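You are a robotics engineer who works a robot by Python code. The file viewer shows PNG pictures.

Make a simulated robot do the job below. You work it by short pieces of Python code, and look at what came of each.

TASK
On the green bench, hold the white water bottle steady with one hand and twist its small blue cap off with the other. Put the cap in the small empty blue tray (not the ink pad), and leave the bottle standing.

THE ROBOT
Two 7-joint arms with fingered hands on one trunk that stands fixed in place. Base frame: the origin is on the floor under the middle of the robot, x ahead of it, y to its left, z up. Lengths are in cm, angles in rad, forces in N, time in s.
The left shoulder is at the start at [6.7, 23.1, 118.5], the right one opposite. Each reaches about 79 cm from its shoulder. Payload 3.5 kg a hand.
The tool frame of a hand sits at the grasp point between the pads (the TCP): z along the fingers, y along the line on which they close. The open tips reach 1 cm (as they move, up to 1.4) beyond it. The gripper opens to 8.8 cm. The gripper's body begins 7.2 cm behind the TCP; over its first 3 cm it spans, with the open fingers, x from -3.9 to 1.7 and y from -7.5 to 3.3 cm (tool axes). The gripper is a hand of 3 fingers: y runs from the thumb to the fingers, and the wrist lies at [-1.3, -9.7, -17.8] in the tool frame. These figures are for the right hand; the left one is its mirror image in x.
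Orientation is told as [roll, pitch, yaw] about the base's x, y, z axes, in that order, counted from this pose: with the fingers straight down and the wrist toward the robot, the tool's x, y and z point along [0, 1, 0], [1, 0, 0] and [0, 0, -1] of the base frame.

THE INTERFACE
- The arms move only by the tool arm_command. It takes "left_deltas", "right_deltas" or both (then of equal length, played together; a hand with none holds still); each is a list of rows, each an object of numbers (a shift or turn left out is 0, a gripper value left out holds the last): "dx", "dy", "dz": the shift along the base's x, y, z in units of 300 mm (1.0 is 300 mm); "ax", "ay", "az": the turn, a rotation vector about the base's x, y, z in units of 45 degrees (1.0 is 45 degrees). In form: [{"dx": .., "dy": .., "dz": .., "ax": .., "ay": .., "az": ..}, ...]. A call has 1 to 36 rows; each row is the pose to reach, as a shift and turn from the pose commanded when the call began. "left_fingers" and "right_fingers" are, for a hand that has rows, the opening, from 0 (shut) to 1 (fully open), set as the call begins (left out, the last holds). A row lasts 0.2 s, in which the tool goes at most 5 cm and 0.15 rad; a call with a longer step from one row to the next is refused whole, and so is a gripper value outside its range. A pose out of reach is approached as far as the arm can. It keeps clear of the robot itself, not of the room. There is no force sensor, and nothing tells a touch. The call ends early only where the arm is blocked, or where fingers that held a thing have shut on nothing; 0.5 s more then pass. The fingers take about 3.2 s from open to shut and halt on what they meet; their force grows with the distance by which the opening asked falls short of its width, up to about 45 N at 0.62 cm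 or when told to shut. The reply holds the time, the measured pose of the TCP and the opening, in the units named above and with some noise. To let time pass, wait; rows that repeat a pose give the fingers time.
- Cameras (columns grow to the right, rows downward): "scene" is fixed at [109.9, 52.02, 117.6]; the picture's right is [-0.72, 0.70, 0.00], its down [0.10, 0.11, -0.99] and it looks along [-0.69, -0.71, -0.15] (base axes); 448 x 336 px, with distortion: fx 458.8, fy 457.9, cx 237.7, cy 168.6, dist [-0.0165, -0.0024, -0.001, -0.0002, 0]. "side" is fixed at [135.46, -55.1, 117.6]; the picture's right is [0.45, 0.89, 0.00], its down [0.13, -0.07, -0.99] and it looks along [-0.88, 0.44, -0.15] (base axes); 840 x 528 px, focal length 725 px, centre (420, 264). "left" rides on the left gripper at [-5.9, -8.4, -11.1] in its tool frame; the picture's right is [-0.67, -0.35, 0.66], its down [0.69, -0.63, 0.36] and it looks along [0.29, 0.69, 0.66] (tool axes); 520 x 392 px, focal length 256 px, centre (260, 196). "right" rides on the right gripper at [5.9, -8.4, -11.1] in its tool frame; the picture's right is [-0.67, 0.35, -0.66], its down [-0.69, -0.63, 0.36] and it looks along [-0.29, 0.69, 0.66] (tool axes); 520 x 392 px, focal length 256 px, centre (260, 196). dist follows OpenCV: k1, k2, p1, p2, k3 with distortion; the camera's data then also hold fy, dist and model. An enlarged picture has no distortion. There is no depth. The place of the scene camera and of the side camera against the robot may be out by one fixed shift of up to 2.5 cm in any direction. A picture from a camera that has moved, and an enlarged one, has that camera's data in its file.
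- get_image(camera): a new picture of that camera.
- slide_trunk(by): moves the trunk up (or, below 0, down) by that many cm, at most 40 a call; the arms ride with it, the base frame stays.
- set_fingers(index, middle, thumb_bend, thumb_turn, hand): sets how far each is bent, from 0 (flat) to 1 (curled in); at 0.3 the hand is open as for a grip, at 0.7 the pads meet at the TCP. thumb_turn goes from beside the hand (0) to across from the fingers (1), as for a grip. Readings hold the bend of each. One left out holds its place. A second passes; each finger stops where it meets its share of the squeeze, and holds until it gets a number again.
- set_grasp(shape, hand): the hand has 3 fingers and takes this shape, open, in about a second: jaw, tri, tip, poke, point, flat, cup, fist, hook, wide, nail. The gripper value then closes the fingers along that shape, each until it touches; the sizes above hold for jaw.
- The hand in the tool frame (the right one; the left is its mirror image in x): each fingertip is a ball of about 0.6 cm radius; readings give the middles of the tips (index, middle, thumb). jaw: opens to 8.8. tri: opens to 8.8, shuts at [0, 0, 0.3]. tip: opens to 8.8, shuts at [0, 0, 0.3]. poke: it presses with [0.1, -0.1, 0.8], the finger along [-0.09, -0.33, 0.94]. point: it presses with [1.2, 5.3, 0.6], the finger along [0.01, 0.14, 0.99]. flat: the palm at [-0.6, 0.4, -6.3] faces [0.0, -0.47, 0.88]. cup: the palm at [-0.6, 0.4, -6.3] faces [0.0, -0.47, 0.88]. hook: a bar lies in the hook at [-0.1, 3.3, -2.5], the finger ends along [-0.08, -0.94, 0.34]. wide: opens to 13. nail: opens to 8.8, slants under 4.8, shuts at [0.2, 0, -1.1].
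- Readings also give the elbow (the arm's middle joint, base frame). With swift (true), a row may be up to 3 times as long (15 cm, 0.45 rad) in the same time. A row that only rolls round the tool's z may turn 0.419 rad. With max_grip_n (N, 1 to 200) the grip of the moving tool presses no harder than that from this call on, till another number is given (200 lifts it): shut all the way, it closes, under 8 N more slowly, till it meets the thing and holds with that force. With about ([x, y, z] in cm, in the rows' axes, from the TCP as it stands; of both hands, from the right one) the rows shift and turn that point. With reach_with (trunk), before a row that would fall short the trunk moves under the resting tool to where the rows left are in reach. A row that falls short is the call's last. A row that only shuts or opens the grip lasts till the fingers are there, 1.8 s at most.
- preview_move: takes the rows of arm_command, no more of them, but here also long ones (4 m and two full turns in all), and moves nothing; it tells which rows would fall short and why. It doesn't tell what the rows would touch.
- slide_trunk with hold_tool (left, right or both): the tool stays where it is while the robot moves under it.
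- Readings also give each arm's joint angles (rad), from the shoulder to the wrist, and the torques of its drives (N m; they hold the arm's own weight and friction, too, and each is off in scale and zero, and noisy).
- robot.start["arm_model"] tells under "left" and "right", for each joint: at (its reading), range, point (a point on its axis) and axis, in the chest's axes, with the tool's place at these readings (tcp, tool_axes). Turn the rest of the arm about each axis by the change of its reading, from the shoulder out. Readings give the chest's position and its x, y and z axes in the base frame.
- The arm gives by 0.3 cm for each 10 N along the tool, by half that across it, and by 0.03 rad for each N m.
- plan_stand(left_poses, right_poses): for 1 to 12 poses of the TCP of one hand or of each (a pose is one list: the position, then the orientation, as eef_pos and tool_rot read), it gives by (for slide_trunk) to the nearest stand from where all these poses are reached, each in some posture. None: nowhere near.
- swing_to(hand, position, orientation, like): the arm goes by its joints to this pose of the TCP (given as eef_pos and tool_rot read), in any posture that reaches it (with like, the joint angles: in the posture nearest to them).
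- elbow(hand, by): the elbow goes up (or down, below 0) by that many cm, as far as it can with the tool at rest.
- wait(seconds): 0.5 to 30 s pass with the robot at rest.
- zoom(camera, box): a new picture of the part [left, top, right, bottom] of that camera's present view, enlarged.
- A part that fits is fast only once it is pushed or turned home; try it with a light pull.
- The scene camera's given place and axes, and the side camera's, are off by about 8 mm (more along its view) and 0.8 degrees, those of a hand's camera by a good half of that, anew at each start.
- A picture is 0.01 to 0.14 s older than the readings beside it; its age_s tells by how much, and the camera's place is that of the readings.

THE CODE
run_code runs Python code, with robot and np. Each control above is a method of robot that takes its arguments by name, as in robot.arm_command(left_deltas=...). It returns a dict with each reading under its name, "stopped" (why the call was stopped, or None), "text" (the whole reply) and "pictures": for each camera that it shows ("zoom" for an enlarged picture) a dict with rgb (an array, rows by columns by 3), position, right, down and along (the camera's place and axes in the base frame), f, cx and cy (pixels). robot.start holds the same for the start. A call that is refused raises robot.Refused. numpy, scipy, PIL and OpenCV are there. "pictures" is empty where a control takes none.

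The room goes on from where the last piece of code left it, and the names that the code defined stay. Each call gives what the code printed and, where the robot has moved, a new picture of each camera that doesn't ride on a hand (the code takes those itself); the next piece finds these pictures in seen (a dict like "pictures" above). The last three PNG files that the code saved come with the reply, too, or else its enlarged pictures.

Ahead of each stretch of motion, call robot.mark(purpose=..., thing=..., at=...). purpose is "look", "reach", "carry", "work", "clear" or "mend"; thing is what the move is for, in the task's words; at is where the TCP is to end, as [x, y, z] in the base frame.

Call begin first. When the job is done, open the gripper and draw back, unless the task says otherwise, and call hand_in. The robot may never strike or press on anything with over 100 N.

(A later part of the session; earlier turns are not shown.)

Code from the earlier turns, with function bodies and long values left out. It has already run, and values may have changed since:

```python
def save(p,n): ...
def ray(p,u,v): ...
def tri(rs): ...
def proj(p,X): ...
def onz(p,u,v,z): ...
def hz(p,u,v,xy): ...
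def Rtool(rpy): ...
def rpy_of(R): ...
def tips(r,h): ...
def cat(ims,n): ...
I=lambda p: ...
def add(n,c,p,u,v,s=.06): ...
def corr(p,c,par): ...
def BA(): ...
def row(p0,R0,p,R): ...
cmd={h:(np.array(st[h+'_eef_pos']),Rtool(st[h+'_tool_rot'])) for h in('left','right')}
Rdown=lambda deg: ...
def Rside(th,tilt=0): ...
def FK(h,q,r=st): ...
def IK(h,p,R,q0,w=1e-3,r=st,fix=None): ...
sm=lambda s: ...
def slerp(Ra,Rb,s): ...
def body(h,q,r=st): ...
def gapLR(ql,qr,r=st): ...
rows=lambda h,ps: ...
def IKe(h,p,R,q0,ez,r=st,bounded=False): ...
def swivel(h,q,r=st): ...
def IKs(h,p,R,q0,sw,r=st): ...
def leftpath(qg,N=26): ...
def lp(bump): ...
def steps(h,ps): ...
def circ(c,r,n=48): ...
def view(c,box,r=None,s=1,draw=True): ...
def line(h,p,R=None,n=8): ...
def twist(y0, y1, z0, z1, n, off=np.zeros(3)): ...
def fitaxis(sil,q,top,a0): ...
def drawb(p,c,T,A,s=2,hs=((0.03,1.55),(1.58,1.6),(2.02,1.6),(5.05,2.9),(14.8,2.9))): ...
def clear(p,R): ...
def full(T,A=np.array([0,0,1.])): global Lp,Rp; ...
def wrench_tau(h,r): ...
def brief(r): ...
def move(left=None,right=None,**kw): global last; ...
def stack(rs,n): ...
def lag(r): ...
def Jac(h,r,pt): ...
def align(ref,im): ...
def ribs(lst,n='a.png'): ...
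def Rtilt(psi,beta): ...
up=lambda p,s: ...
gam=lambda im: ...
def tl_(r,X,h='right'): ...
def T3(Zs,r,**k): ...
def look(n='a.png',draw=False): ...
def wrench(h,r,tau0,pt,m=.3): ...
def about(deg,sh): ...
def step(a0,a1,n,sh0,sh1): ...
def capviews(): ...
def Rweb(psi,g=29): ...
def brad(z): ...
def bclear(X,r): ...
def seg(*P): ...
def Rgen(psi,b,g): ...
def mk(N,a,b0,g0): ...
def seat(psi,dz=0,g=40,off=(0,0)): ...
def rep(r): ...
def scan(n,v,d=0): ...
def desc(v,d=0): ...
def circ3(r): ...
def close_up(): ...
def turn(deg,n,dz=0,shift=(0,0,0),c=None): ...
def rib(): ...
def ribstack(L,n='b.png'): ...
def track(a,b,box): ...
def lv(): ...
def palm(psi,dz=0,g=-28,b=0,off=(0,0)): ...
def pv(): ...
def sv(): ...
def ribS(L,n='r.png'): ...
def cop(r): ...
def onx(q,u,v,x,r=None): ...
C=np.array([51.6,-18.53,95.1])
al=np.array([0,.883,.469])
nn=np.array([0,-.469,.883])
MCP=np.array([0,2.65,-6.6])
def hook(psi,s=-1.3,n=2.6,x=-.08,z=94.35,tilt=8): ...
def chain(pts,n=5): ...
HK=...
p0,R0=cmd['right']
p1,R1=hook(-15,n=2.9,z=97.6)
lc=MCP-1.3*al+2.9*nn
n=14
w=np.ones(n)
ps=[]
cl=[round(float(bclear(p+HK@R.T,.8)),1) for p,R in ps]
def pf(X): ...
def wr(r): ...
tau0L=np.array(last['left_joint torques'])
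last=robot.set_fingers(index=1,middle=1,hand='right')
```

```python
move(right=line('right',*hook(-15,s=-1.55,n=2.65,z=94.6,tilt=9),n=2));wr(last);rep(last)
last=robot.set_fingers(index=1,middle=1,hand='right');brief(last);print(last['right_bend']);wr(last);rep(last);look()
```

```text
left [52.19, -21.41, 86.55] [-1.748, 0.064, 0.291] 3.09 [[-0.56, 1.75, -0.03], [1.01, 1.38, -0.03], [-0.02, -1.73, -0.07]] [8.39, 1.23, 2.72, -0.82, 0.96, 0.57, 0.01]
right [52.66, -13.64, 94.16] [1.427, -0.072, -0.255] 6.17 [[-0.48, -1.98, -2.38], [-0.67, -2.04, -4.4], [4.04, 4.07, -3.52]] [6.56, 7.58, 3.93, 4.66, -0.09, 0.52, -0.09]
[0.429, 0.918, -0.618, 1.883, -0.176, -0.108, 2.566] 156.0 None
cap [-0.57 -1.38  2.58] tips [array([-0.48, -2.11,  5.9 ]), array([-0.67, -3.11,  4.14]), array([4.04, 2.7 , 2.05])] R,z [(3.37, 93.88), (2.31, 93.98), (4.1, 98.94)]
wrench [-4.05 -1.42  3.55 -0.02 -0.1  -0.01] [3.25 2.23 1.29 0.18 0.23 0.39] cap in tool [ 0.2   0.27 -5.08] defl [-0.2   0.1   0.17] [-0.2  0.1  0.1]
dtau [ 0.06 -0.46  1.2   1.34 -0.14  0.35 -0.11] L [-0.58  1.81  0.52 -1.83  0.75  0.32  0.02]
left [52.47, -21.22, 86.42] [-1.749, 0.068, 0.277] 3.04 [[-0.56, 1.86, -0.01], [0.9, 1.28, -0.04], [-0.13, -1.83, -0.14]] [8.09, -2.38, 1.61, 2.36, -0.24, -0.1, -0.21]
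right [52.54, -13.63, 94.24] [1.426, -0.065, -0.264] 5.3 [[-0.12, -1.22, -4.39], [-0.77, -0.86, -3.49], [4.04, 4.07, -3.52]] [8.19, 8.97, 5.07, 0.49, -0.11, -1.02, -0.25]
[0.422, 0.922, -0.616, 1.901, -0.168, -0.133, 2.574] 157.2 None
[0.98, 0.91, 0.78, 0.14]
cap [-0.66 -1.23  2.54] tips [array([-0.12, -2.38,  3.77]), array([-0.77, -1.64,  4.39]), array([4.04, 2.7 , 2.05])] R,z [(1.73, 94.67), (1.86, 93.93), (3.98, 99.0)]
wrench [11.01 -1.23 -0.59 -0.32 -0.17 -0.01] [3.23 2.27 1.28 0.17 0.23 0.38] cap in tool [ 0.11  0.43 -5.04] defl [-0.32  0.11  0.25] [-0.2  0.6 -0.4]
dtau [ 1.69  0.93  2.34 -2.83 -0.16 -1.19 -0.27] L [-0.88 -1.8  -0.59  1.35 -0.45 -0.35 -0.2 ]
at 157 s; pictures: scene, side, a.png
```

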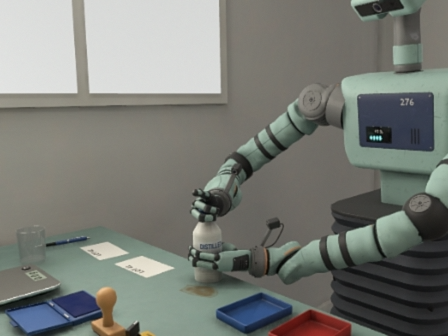

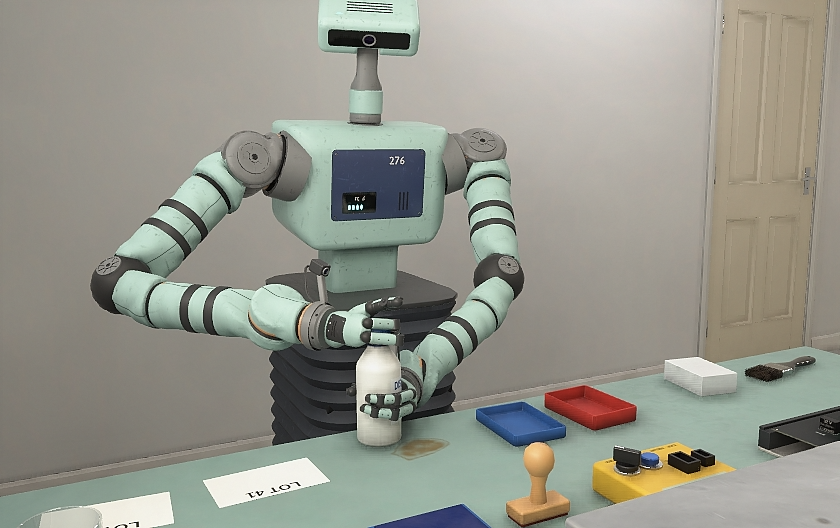

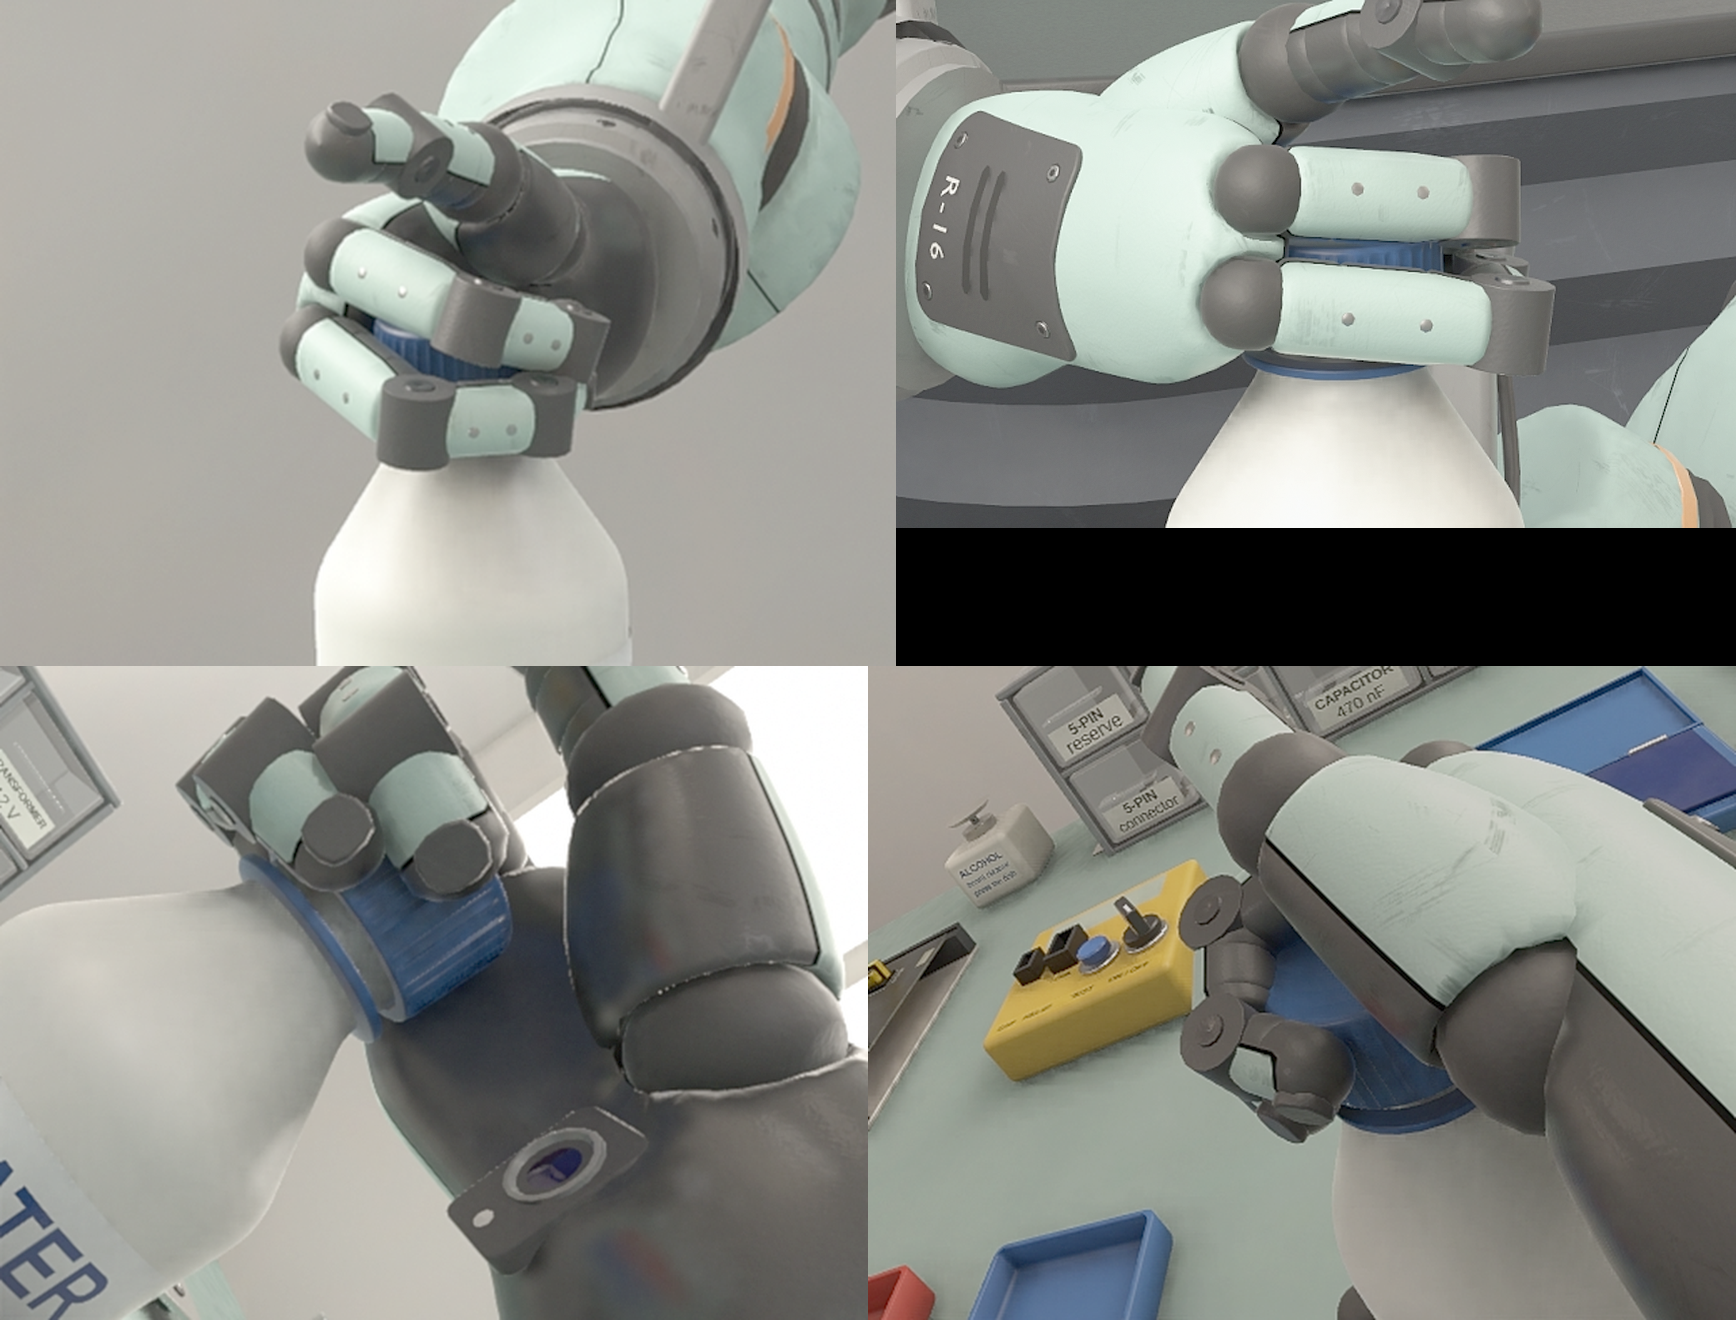

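```python
robot.mark(purpose='work',thing='small blue cap',at=turn(25,1)[0][0].round(1).tolist())
LV=[lv()]
move(right=turn(14,3,shift=-.15*al));wr(last);rep(last);LV.append(lv())
move(right=turn(8,2));wr(last);rep(last);LV.append(lv())
ribs(LV,'b.png');look()
```

```text
left [52.34, -21.4, 86.4] [-1.75, 0.069, 0.29] 3.02 [[-0.56, 1.86, -0.01], [0.9, 1.28, -0.04], [-0.13, -1.83, -0.14]] [7.95, -1.49, 1.0, 2.58, -0.2, 0.36, -0.21]
right [51.34, -13.66, 94.35] [1.43, -0.07, -0.031] 5.26 [[-0.12, -1.12, -4.75], [-0.8, -0.49, -3.4], [4.04, 4.07, -3.52]] [9.91, 10.32, 5.69, 0.57, 0.03, -0.4, -0.14]
[0.525, 1.018, -0.719, 1.789, -0.202, 0.223, 2.519] 158.3 None
cap [-0.74 -1.14  2.64] tips [array([-0.12, -2.46,  3.4 ]), array([-0.8 , -1.27,  4.3 ]), array([4.04, 2.7 , 2.05])] R,z [(1.57, 94.82), (1.64, 94.0), (3.86, 99.12)]
wrench [12.07 -4.46  1.61 -0.16 -0.17  1.23] [3.33 2.06 1.37 0.21 0.19 0.47] cap in tool [ 0.03  0.46 -4.91] defl [-0.19 -0.01  0.36] [-0.1  0.2 -1.1]
dtau [ 3.41  2.28  2.96 -2.75 -0.02 -0.57 -0.16] L [-1.02 -0.91 -1.2   1.57 -0.41  0.11 -0.2 ]
left [52.64, -21.48, 86.47] [-1.75, 0.074, 0.29] 3.03 [[-0.56, 1.86, -0.01], [0.9, 1.28, -0.04], [-0.24, -1.82, -0.1]] [7.07, -3.55, -0.04, 2.56, -0.5, 0.47, -0.3]
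right [50.77, -13.6, 94.27] [1.426, -0.072, 0.106] 5.26 [[-0.12, -1.12, -4.75], [-0.78, -0.38, -3.35], [4.04, 4.07, -3.52]] [10.65, 10.01, 4.91, 0.42, -0.09, -0.55, -0.16]
[0.611, 1.052, -0.801, 1.709, -0.246, 0.428, 2.496] 159.1 None
cap [-0.69 -1.29  2.56] tips [array([-0.12, -2.46,  3.4 ]), array([-0.78, -1.15,  4.29]), array([4.04, 2.7 , 2.05])] R,z [(1.49, 94.75), (1.7, 93.95), (4.02, 99.06)]
wrench [15.39 -2.01 -0.18 -0.25 -0.16  1.59] [3.21 1.89 1.38 0.21 0.15 0.48] cap in tool [ 0.08  0.36 -5.05] defl [-0.09  0.11  0.28] [-0.3  0.  -1.2]
dtau [ 4.15  1.97  2.18 -2.9  -0.14 -0.72 -0.18] L [-1.9  -2.97 -2.24  1.55 -0.71  0.22 -0.29]
[0.01 0.02]
[13.7   9.98]
[18.08 13.37]
at 159 s; pictures: scene, side, b.png, a.png
```

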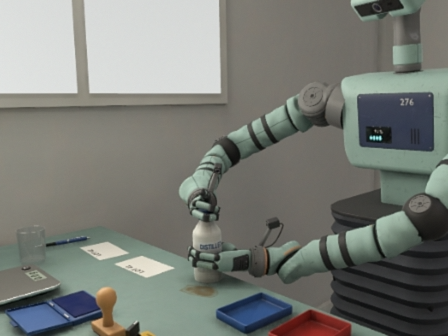

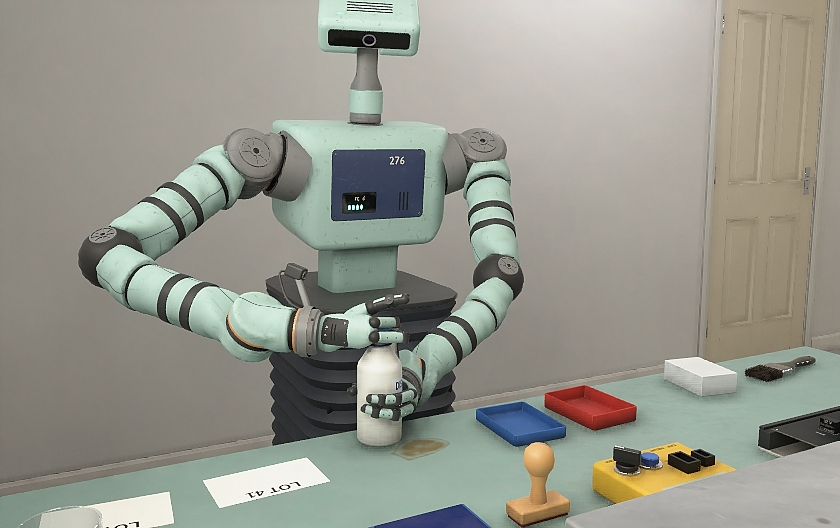

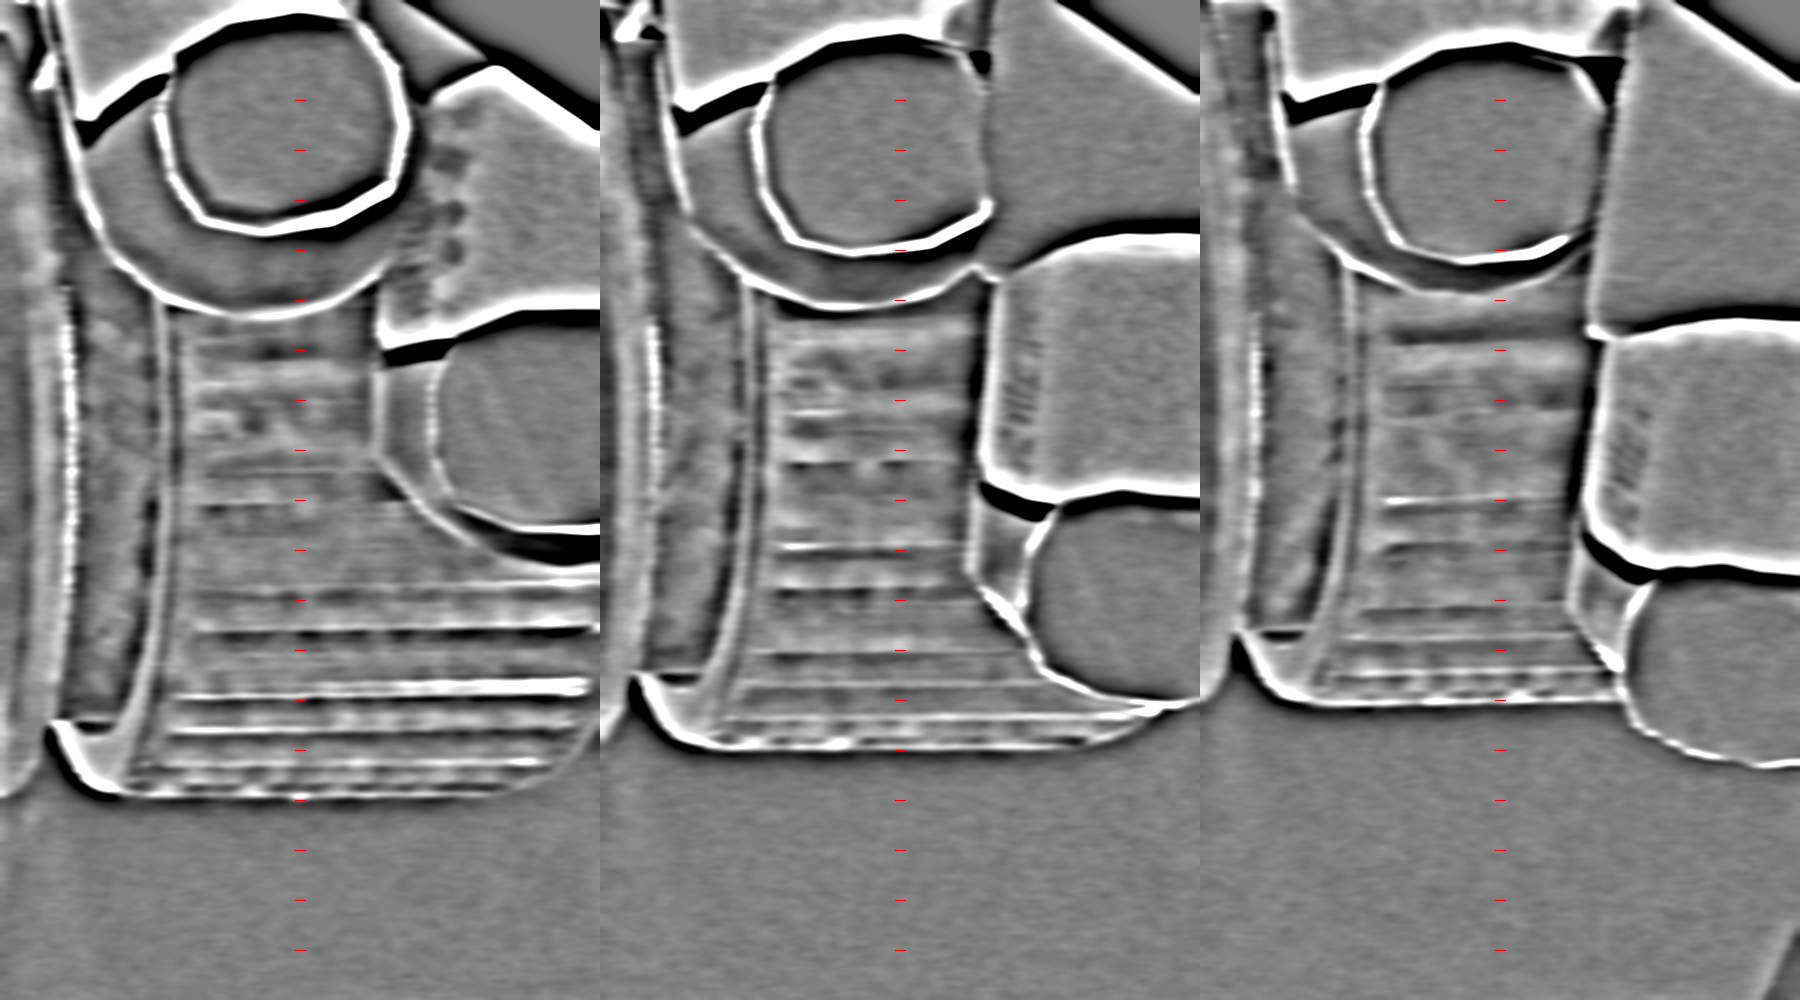

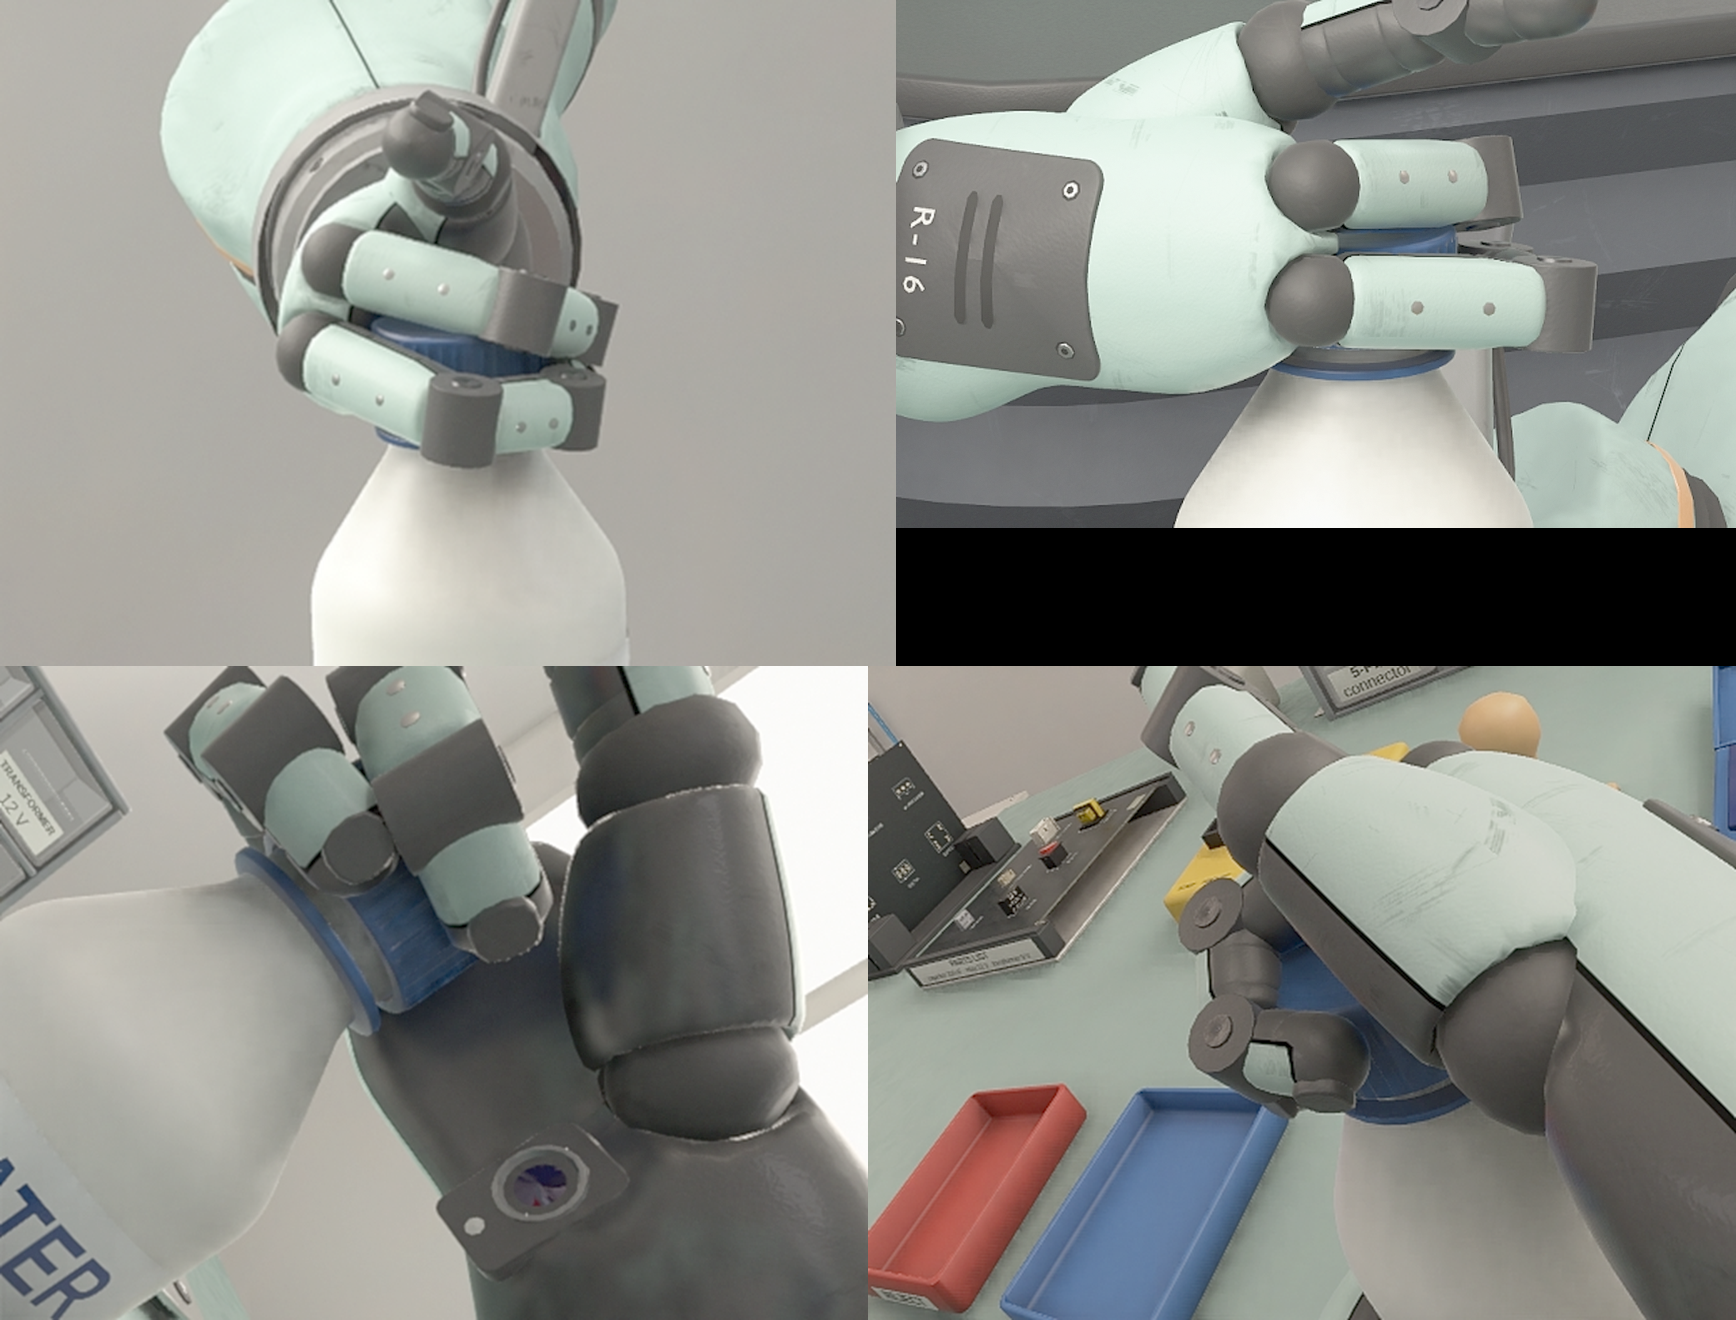

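```python
def wl(r):print('left',wrench('left',r,tau0L,np.array([C[0],C[1],94.3]))[0].round(2))
wl(last);LV=LV[-1:]
move(right=turn(17,3,shift=-.55*al,dz=-.1));wr(last);rep(last);wl(last);LV.append(lv())
move(right=turn(7,2));wr(last);rep(last);wl(last);LV.append(lv())
ribs(LV,'b.png');look()
```

```text
left [-6.94 -1.11 -1.97 -0.14  0.15 -0.02]
left [52.42, -21.52, 86.41] [-1.749, 0.071, 0.295] 3.02 [[-0.56, 1.86, -0.01], [1.0, 1.4, 0.03], [-0.16, -1.86, -0.05]] [8.37, -2.48, 0.13, 2.52, -0.53, 0.48, -0.16]
right [48.95, -14.29, 94.14] [1.421, -0.081, 0.401] 5.18 [[-0.17, -0.98, -4.92], [-0.79, 0.24, -3.05], [4.04, 4.07, -3.52]] [8.32, 9.87, 1.85, -1.72, -0.76, -1.47, -0.05]
[0.768, 1.052, -0.939, 1.503, -0.4, 0.899, 2.403] 160.1 None
cap [-0.62 -0.84  2.37] tips [array([-0.17, -2.42,  3.19]), array([-0.79, -0.46,  4.26]), array([4.04, 2.7 , 2.05])] R,z [(1.81, 94.62), (1.88, 93.83), (3.56, 98.97)]
wrench [19.78 -2.52 -8.81 -0.19 -0.22  2.11] [3.11 1.58 1.37 0.22 0.08 0.53] cap in tool [ 0.15  0.86 -5.02] defl [-0.19  0.28  0.25] [-0.4 -0.6 -1.4]
dtau [ 1.82  1.83 -0.88 -5.04 -0.81 -1.64 -0.07] L [-0.6  -1.9  -2.07  1.51 -0.74  0.23 -0.15]
left [-5.43  0.27 -0.81 -0.06  0.07 -0.51]
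left [52.49, -21.38, 86.38] [-1.751, 0.074, 0.29] 3.02 [[-0.56, 1.86, -0.01], [0.92, 1.2, -0.07], [-0.16, -1.86, -0.05]] [8.0, -3.99, -0.36, 2.91, -0.72, 0.59, -0.31]
right [48.52, -14.72, 94.2] [1.42, -0.075, 0.528] 5.23 [[-0.1, -1.02, -4.99], [-0.73, 0.8, -2.9], [4.04, 4.07, -3.52]] [9.97, 8.67, 2.6, -1.32, -0.63, -1.94, -0.13]
[0.84, 1.028, -0.993, 1.4, -0.478, 1.101, 2.358] 160.9 None
cap [-0.66 -0.83  2.48] tips [array([-0.1 , -2.49,  3.14]), array([-0.73,  0.1 ,  4.13]), array([4.04, 2.7 , 2.05])] R,z [(1.81, 94.77), (1.87, 93.97), (3.57, 99.02)]
wrench [23.1   0.83 -8.03 -0.14 -0.35  1.94] [3.18 1.49 1.38 0.23 0.06 0.56] cap in tool [ 0.1   0.81 -4.91] defl [-0.15  0.18  0.31] [-0.5 -0.4 -1.1]
dtau [ 3.47  0.63 -0.13 -4.64 -0.68 -2.11 -0.15] L [-0.97 -3.41 -2.56  1.9  -0.93  0.34 -0.3 ]
left [-6.73 -1.54 -1.24 -0.13  0.12 -0.36]
[-0.    0.01]
[ 4.7 10.4]
[-0.97  6.59]
at 161 s; pictures: scene, side, b.png, a.png
```

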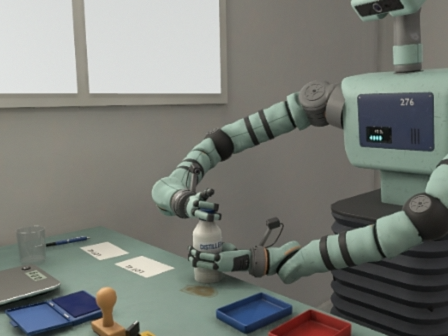

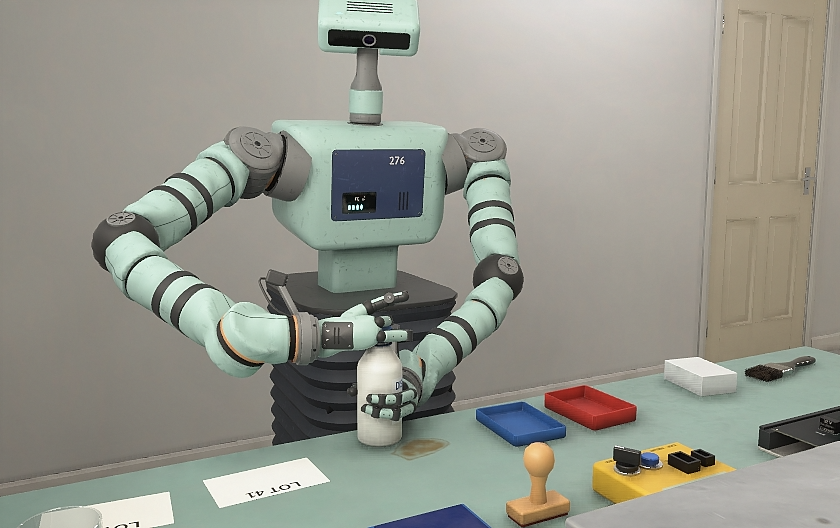

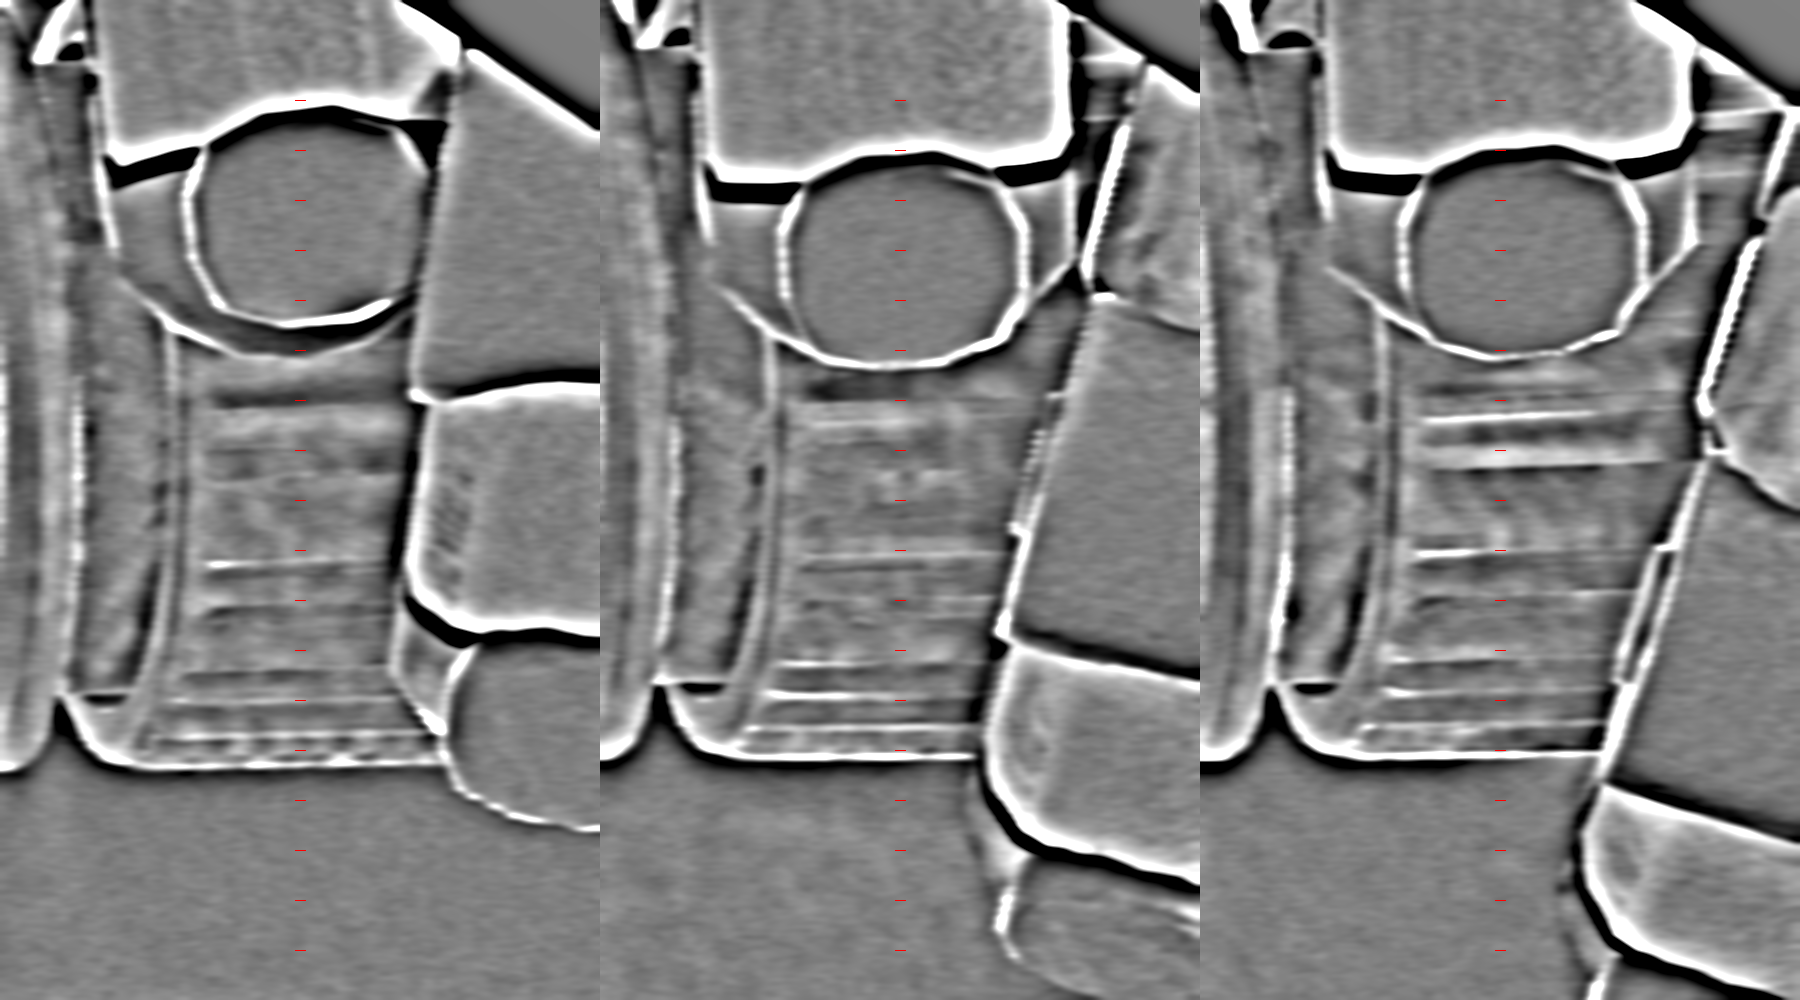

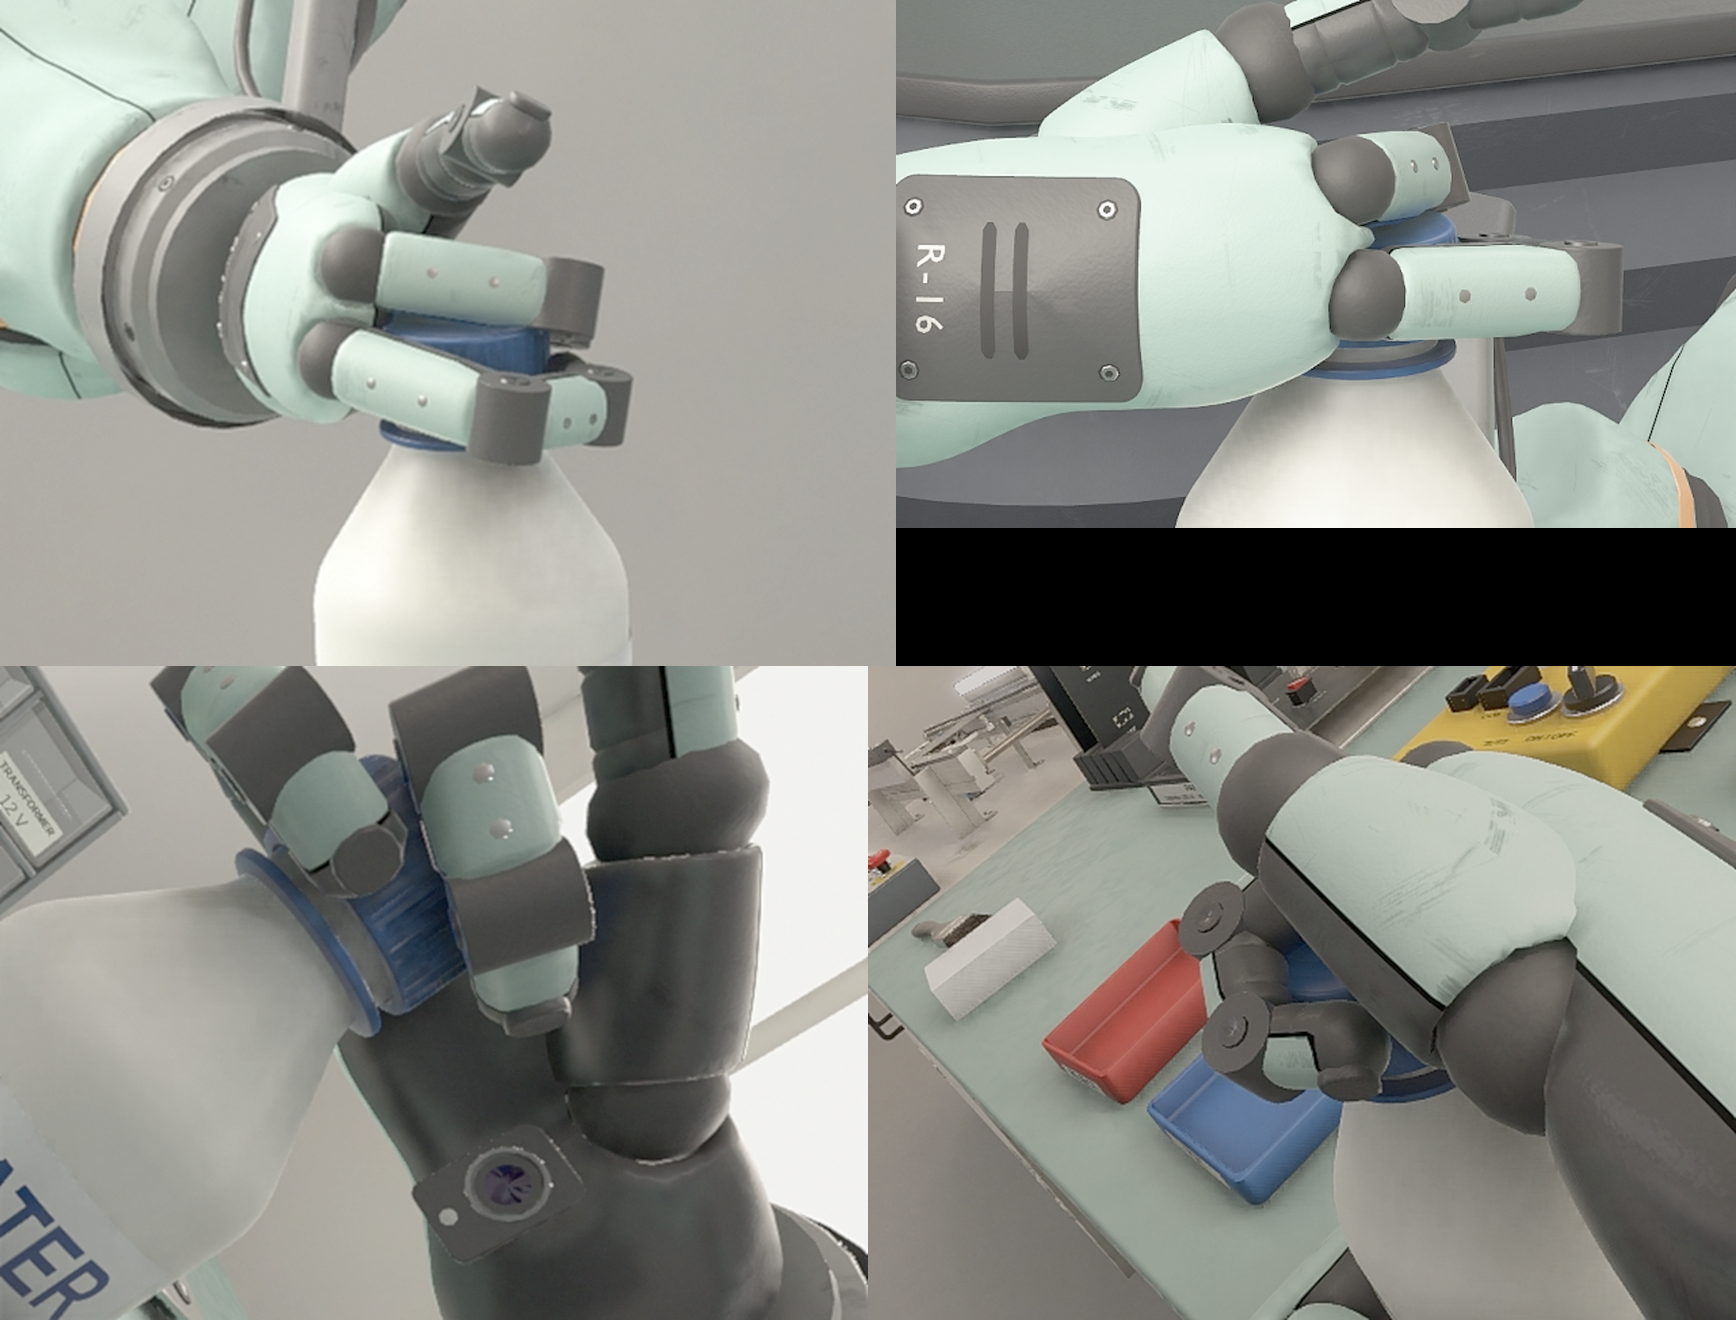

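```python
robot.mark(purpose='mend',thing='small blue cap',at=[53,-16.5,91])
last=robot.set_grasp(shape='cup',hand='right');brief(last);print(last['right_bend']);wr(last)
locP=MCP+np.array([-.2,0,0])-.9*al+.8*nn
p0,R0=cmd['right'];p1,R1=palm(35,1.8)
BOX=np.array([MCP+[x,0,0]+s*al+n*nn for x in np.linspace(-2.35,2,9) for s in np.linspace(-6,0.3,10) for n in(1.05,0)])
lc=MCP+np.array([-.2,0,0])-.9*al+2.7*nn
n=14;w=np.ones(n);w[[0,-1]]=.3;w[[1,-2]]=.7;ps=[]
for i,s in enumerate(np.cumsum(w)/w.sum()):
    R=slerp(R0,R1,s);q=(p0+R0@lc)*(1-s)+(p1+R1@lc)*s-R@nn*.9*np.sin(np.pi*(i+1)/n)**.6;ps.append((q-R@lc,R))
cl=[round(float(bclear(p+BOX@R.T,0)),1) for p,R in [cmd['right']]+ps];print(cl,steps('right',ps))
print(robot.preview_move(right_deltas=rows('right',ps))['text']);look()
```

```text
left [52.36, -21.5, 86.51] [-1.752, 0.068, 0.286] 3.02 [[-0.56, 1.86, -0.01], [0.92, 1.2, -0.07], [-0.16, -1.86, -0.05]] [9.15, -1.57, 1.29, 1.53, 0.0, 0.47, -0.07]
right [48.62, -14.82, 94.07] [1.428, -0.075, 0.54] 5.39 [[1.74, 8.13, -2.06], [-0.81, 8.79, -1.56], [4.57, 3.4, -3.0]] [13.63, 7.66, 5.39, 1.92, 0.25, 0.52, -0.14]
[0.846, 1.018, -1.0, 1.375, -0.487, 1.131, 2.347] 161.8 None
[0.0, 0.01, 0.73, 0.19]
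cap [-0.47 -0.86  2.61] tips [array([1.74, 6.97, 1.44]), array([-0.81,  7.79,  1.57]), array([4.57, 2.35, 2.83])] R,z [(7.87, 96.69), (8.71, 94.15), (3.37, 99.26)]
[0.0, 0.3, 0.5, 0.6, 0.8, 0.9, 1.1, 1.2, 1.3, 1.5, 1.6, 1.8, 1.9, 1.8, 1.5] (np.float64(0.49008698979167414), 0.12201335393414937)
every row is in reach
right fingertips at the last pose, as now bent (base frame): [[56.8, -12.4, 96.4], [59.0, -14.0, 96.3], [51.4, -12.6, 95.0]]
at 162 s; pictures: scene, side, a.png
```

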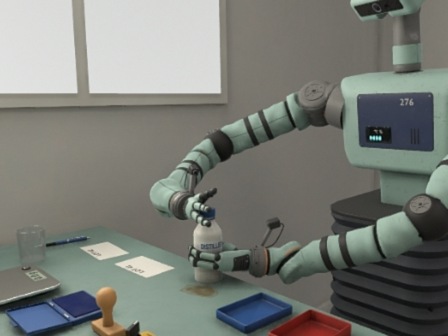

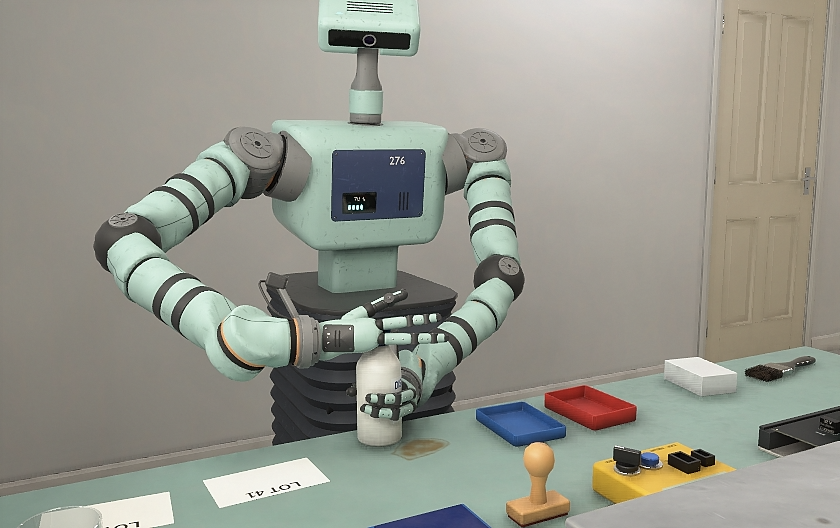

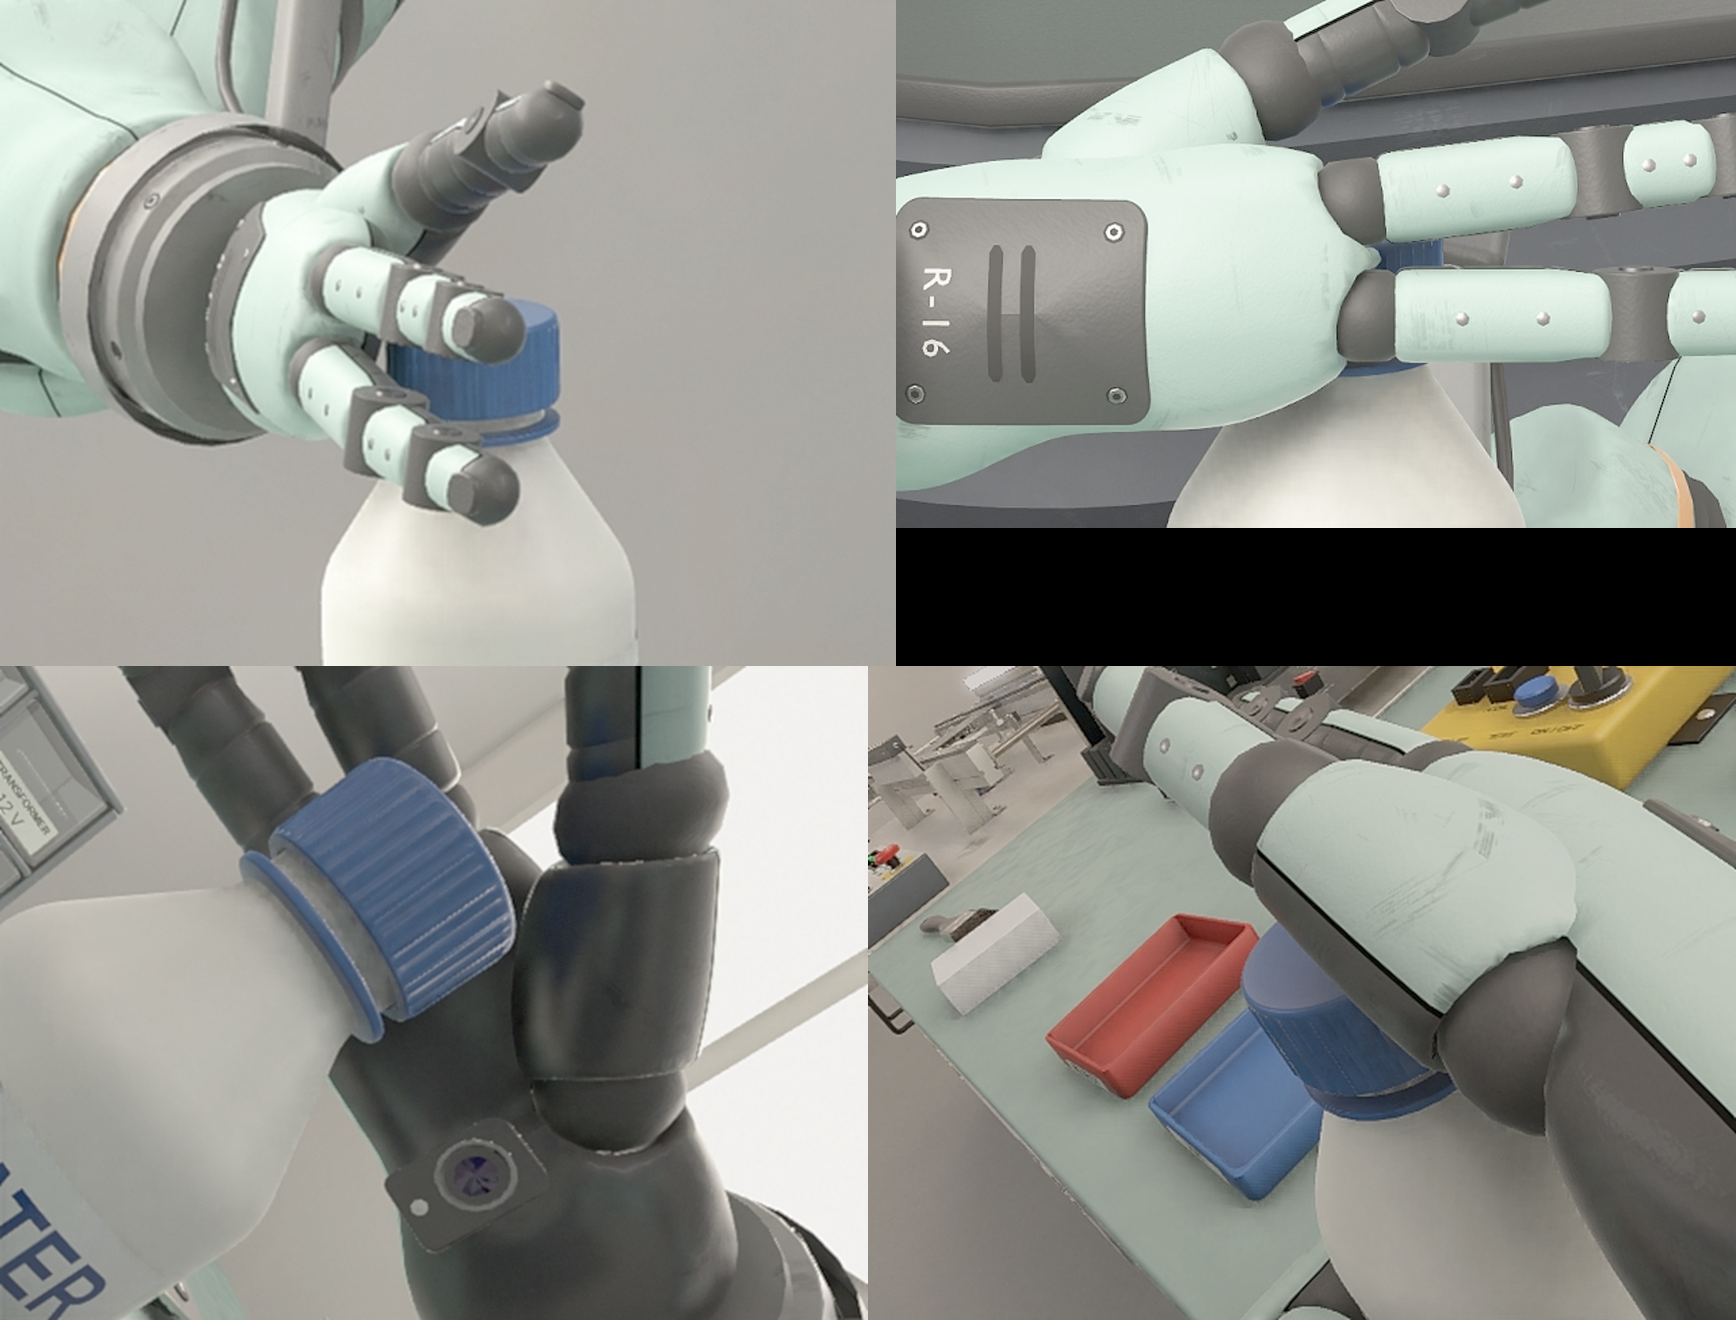

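```python
TH=chain([MCP+[1.4,0,0]-4.6*al+.7*nn,MCP+[2.9,0,0]-1.2*al+1.7*nn,[4.57,3.4,-3]])
cl=[round(float(bclear(p+TH@R.T,1.1)),1) for p,R in ps];print(cl);assert min(cl)>0
robot.mark(purpose='reach',thing='small blue cap',at=palm(35)[0].round(1).tolist())
move(right=ps,right_fingers=.6,max_grip_n=24);print(last['right_bend']);wr(last)
tau0=np.array(last['right_joint torques']);tau0L=np.array(last['left_joint torques']);look(draw=True)
```

```text
[1.0, 1.2, 1.4, 1.6, 1.8, 1.9, 2.0, 1.8, 1.7, 1.5, 1.3, 1.1, 0.9, 0.6]
left [52.35, -21.52, 86.51] [-1.75, 0.067, 0.286] 3.02 [[-0.56, 1.86, -0.01], [0.92, 1.2, -0.07], [-0.16, -1.86, -0.05]] [8.41, -0.75, 1.73, 1.81, 0.13, 0.37, -0.05]
right [52.81, -17.25, 90.78] [0.0, -0.495, 0.612] 4.19 [[1.4, 7.21, -1.11], [-0.78, 8.23, -0.91], [4.54, 3.48, -2.93]] [12.64, 4.32, 4.84, 0.33, -0.07, -0.24, 0.0]
[1.581, 1.265, -1.988, 2.028, -0.429, -0.564, 2.396] 165.0 None
[0.08, 0.06, 0.78, 0.25]
cap [-0.35 -0.95  3.52] tips [array([1.4 , 6.6 , 2.71]), array([-0.78,  7.6 ,  2.41]), array([4.54, 2.45, 2.85])] R,z [(7.74, 95.18), (8.55, 95.49), (5.96, 95.01)]
at 165 s; pictures: scene, side, a.png
```

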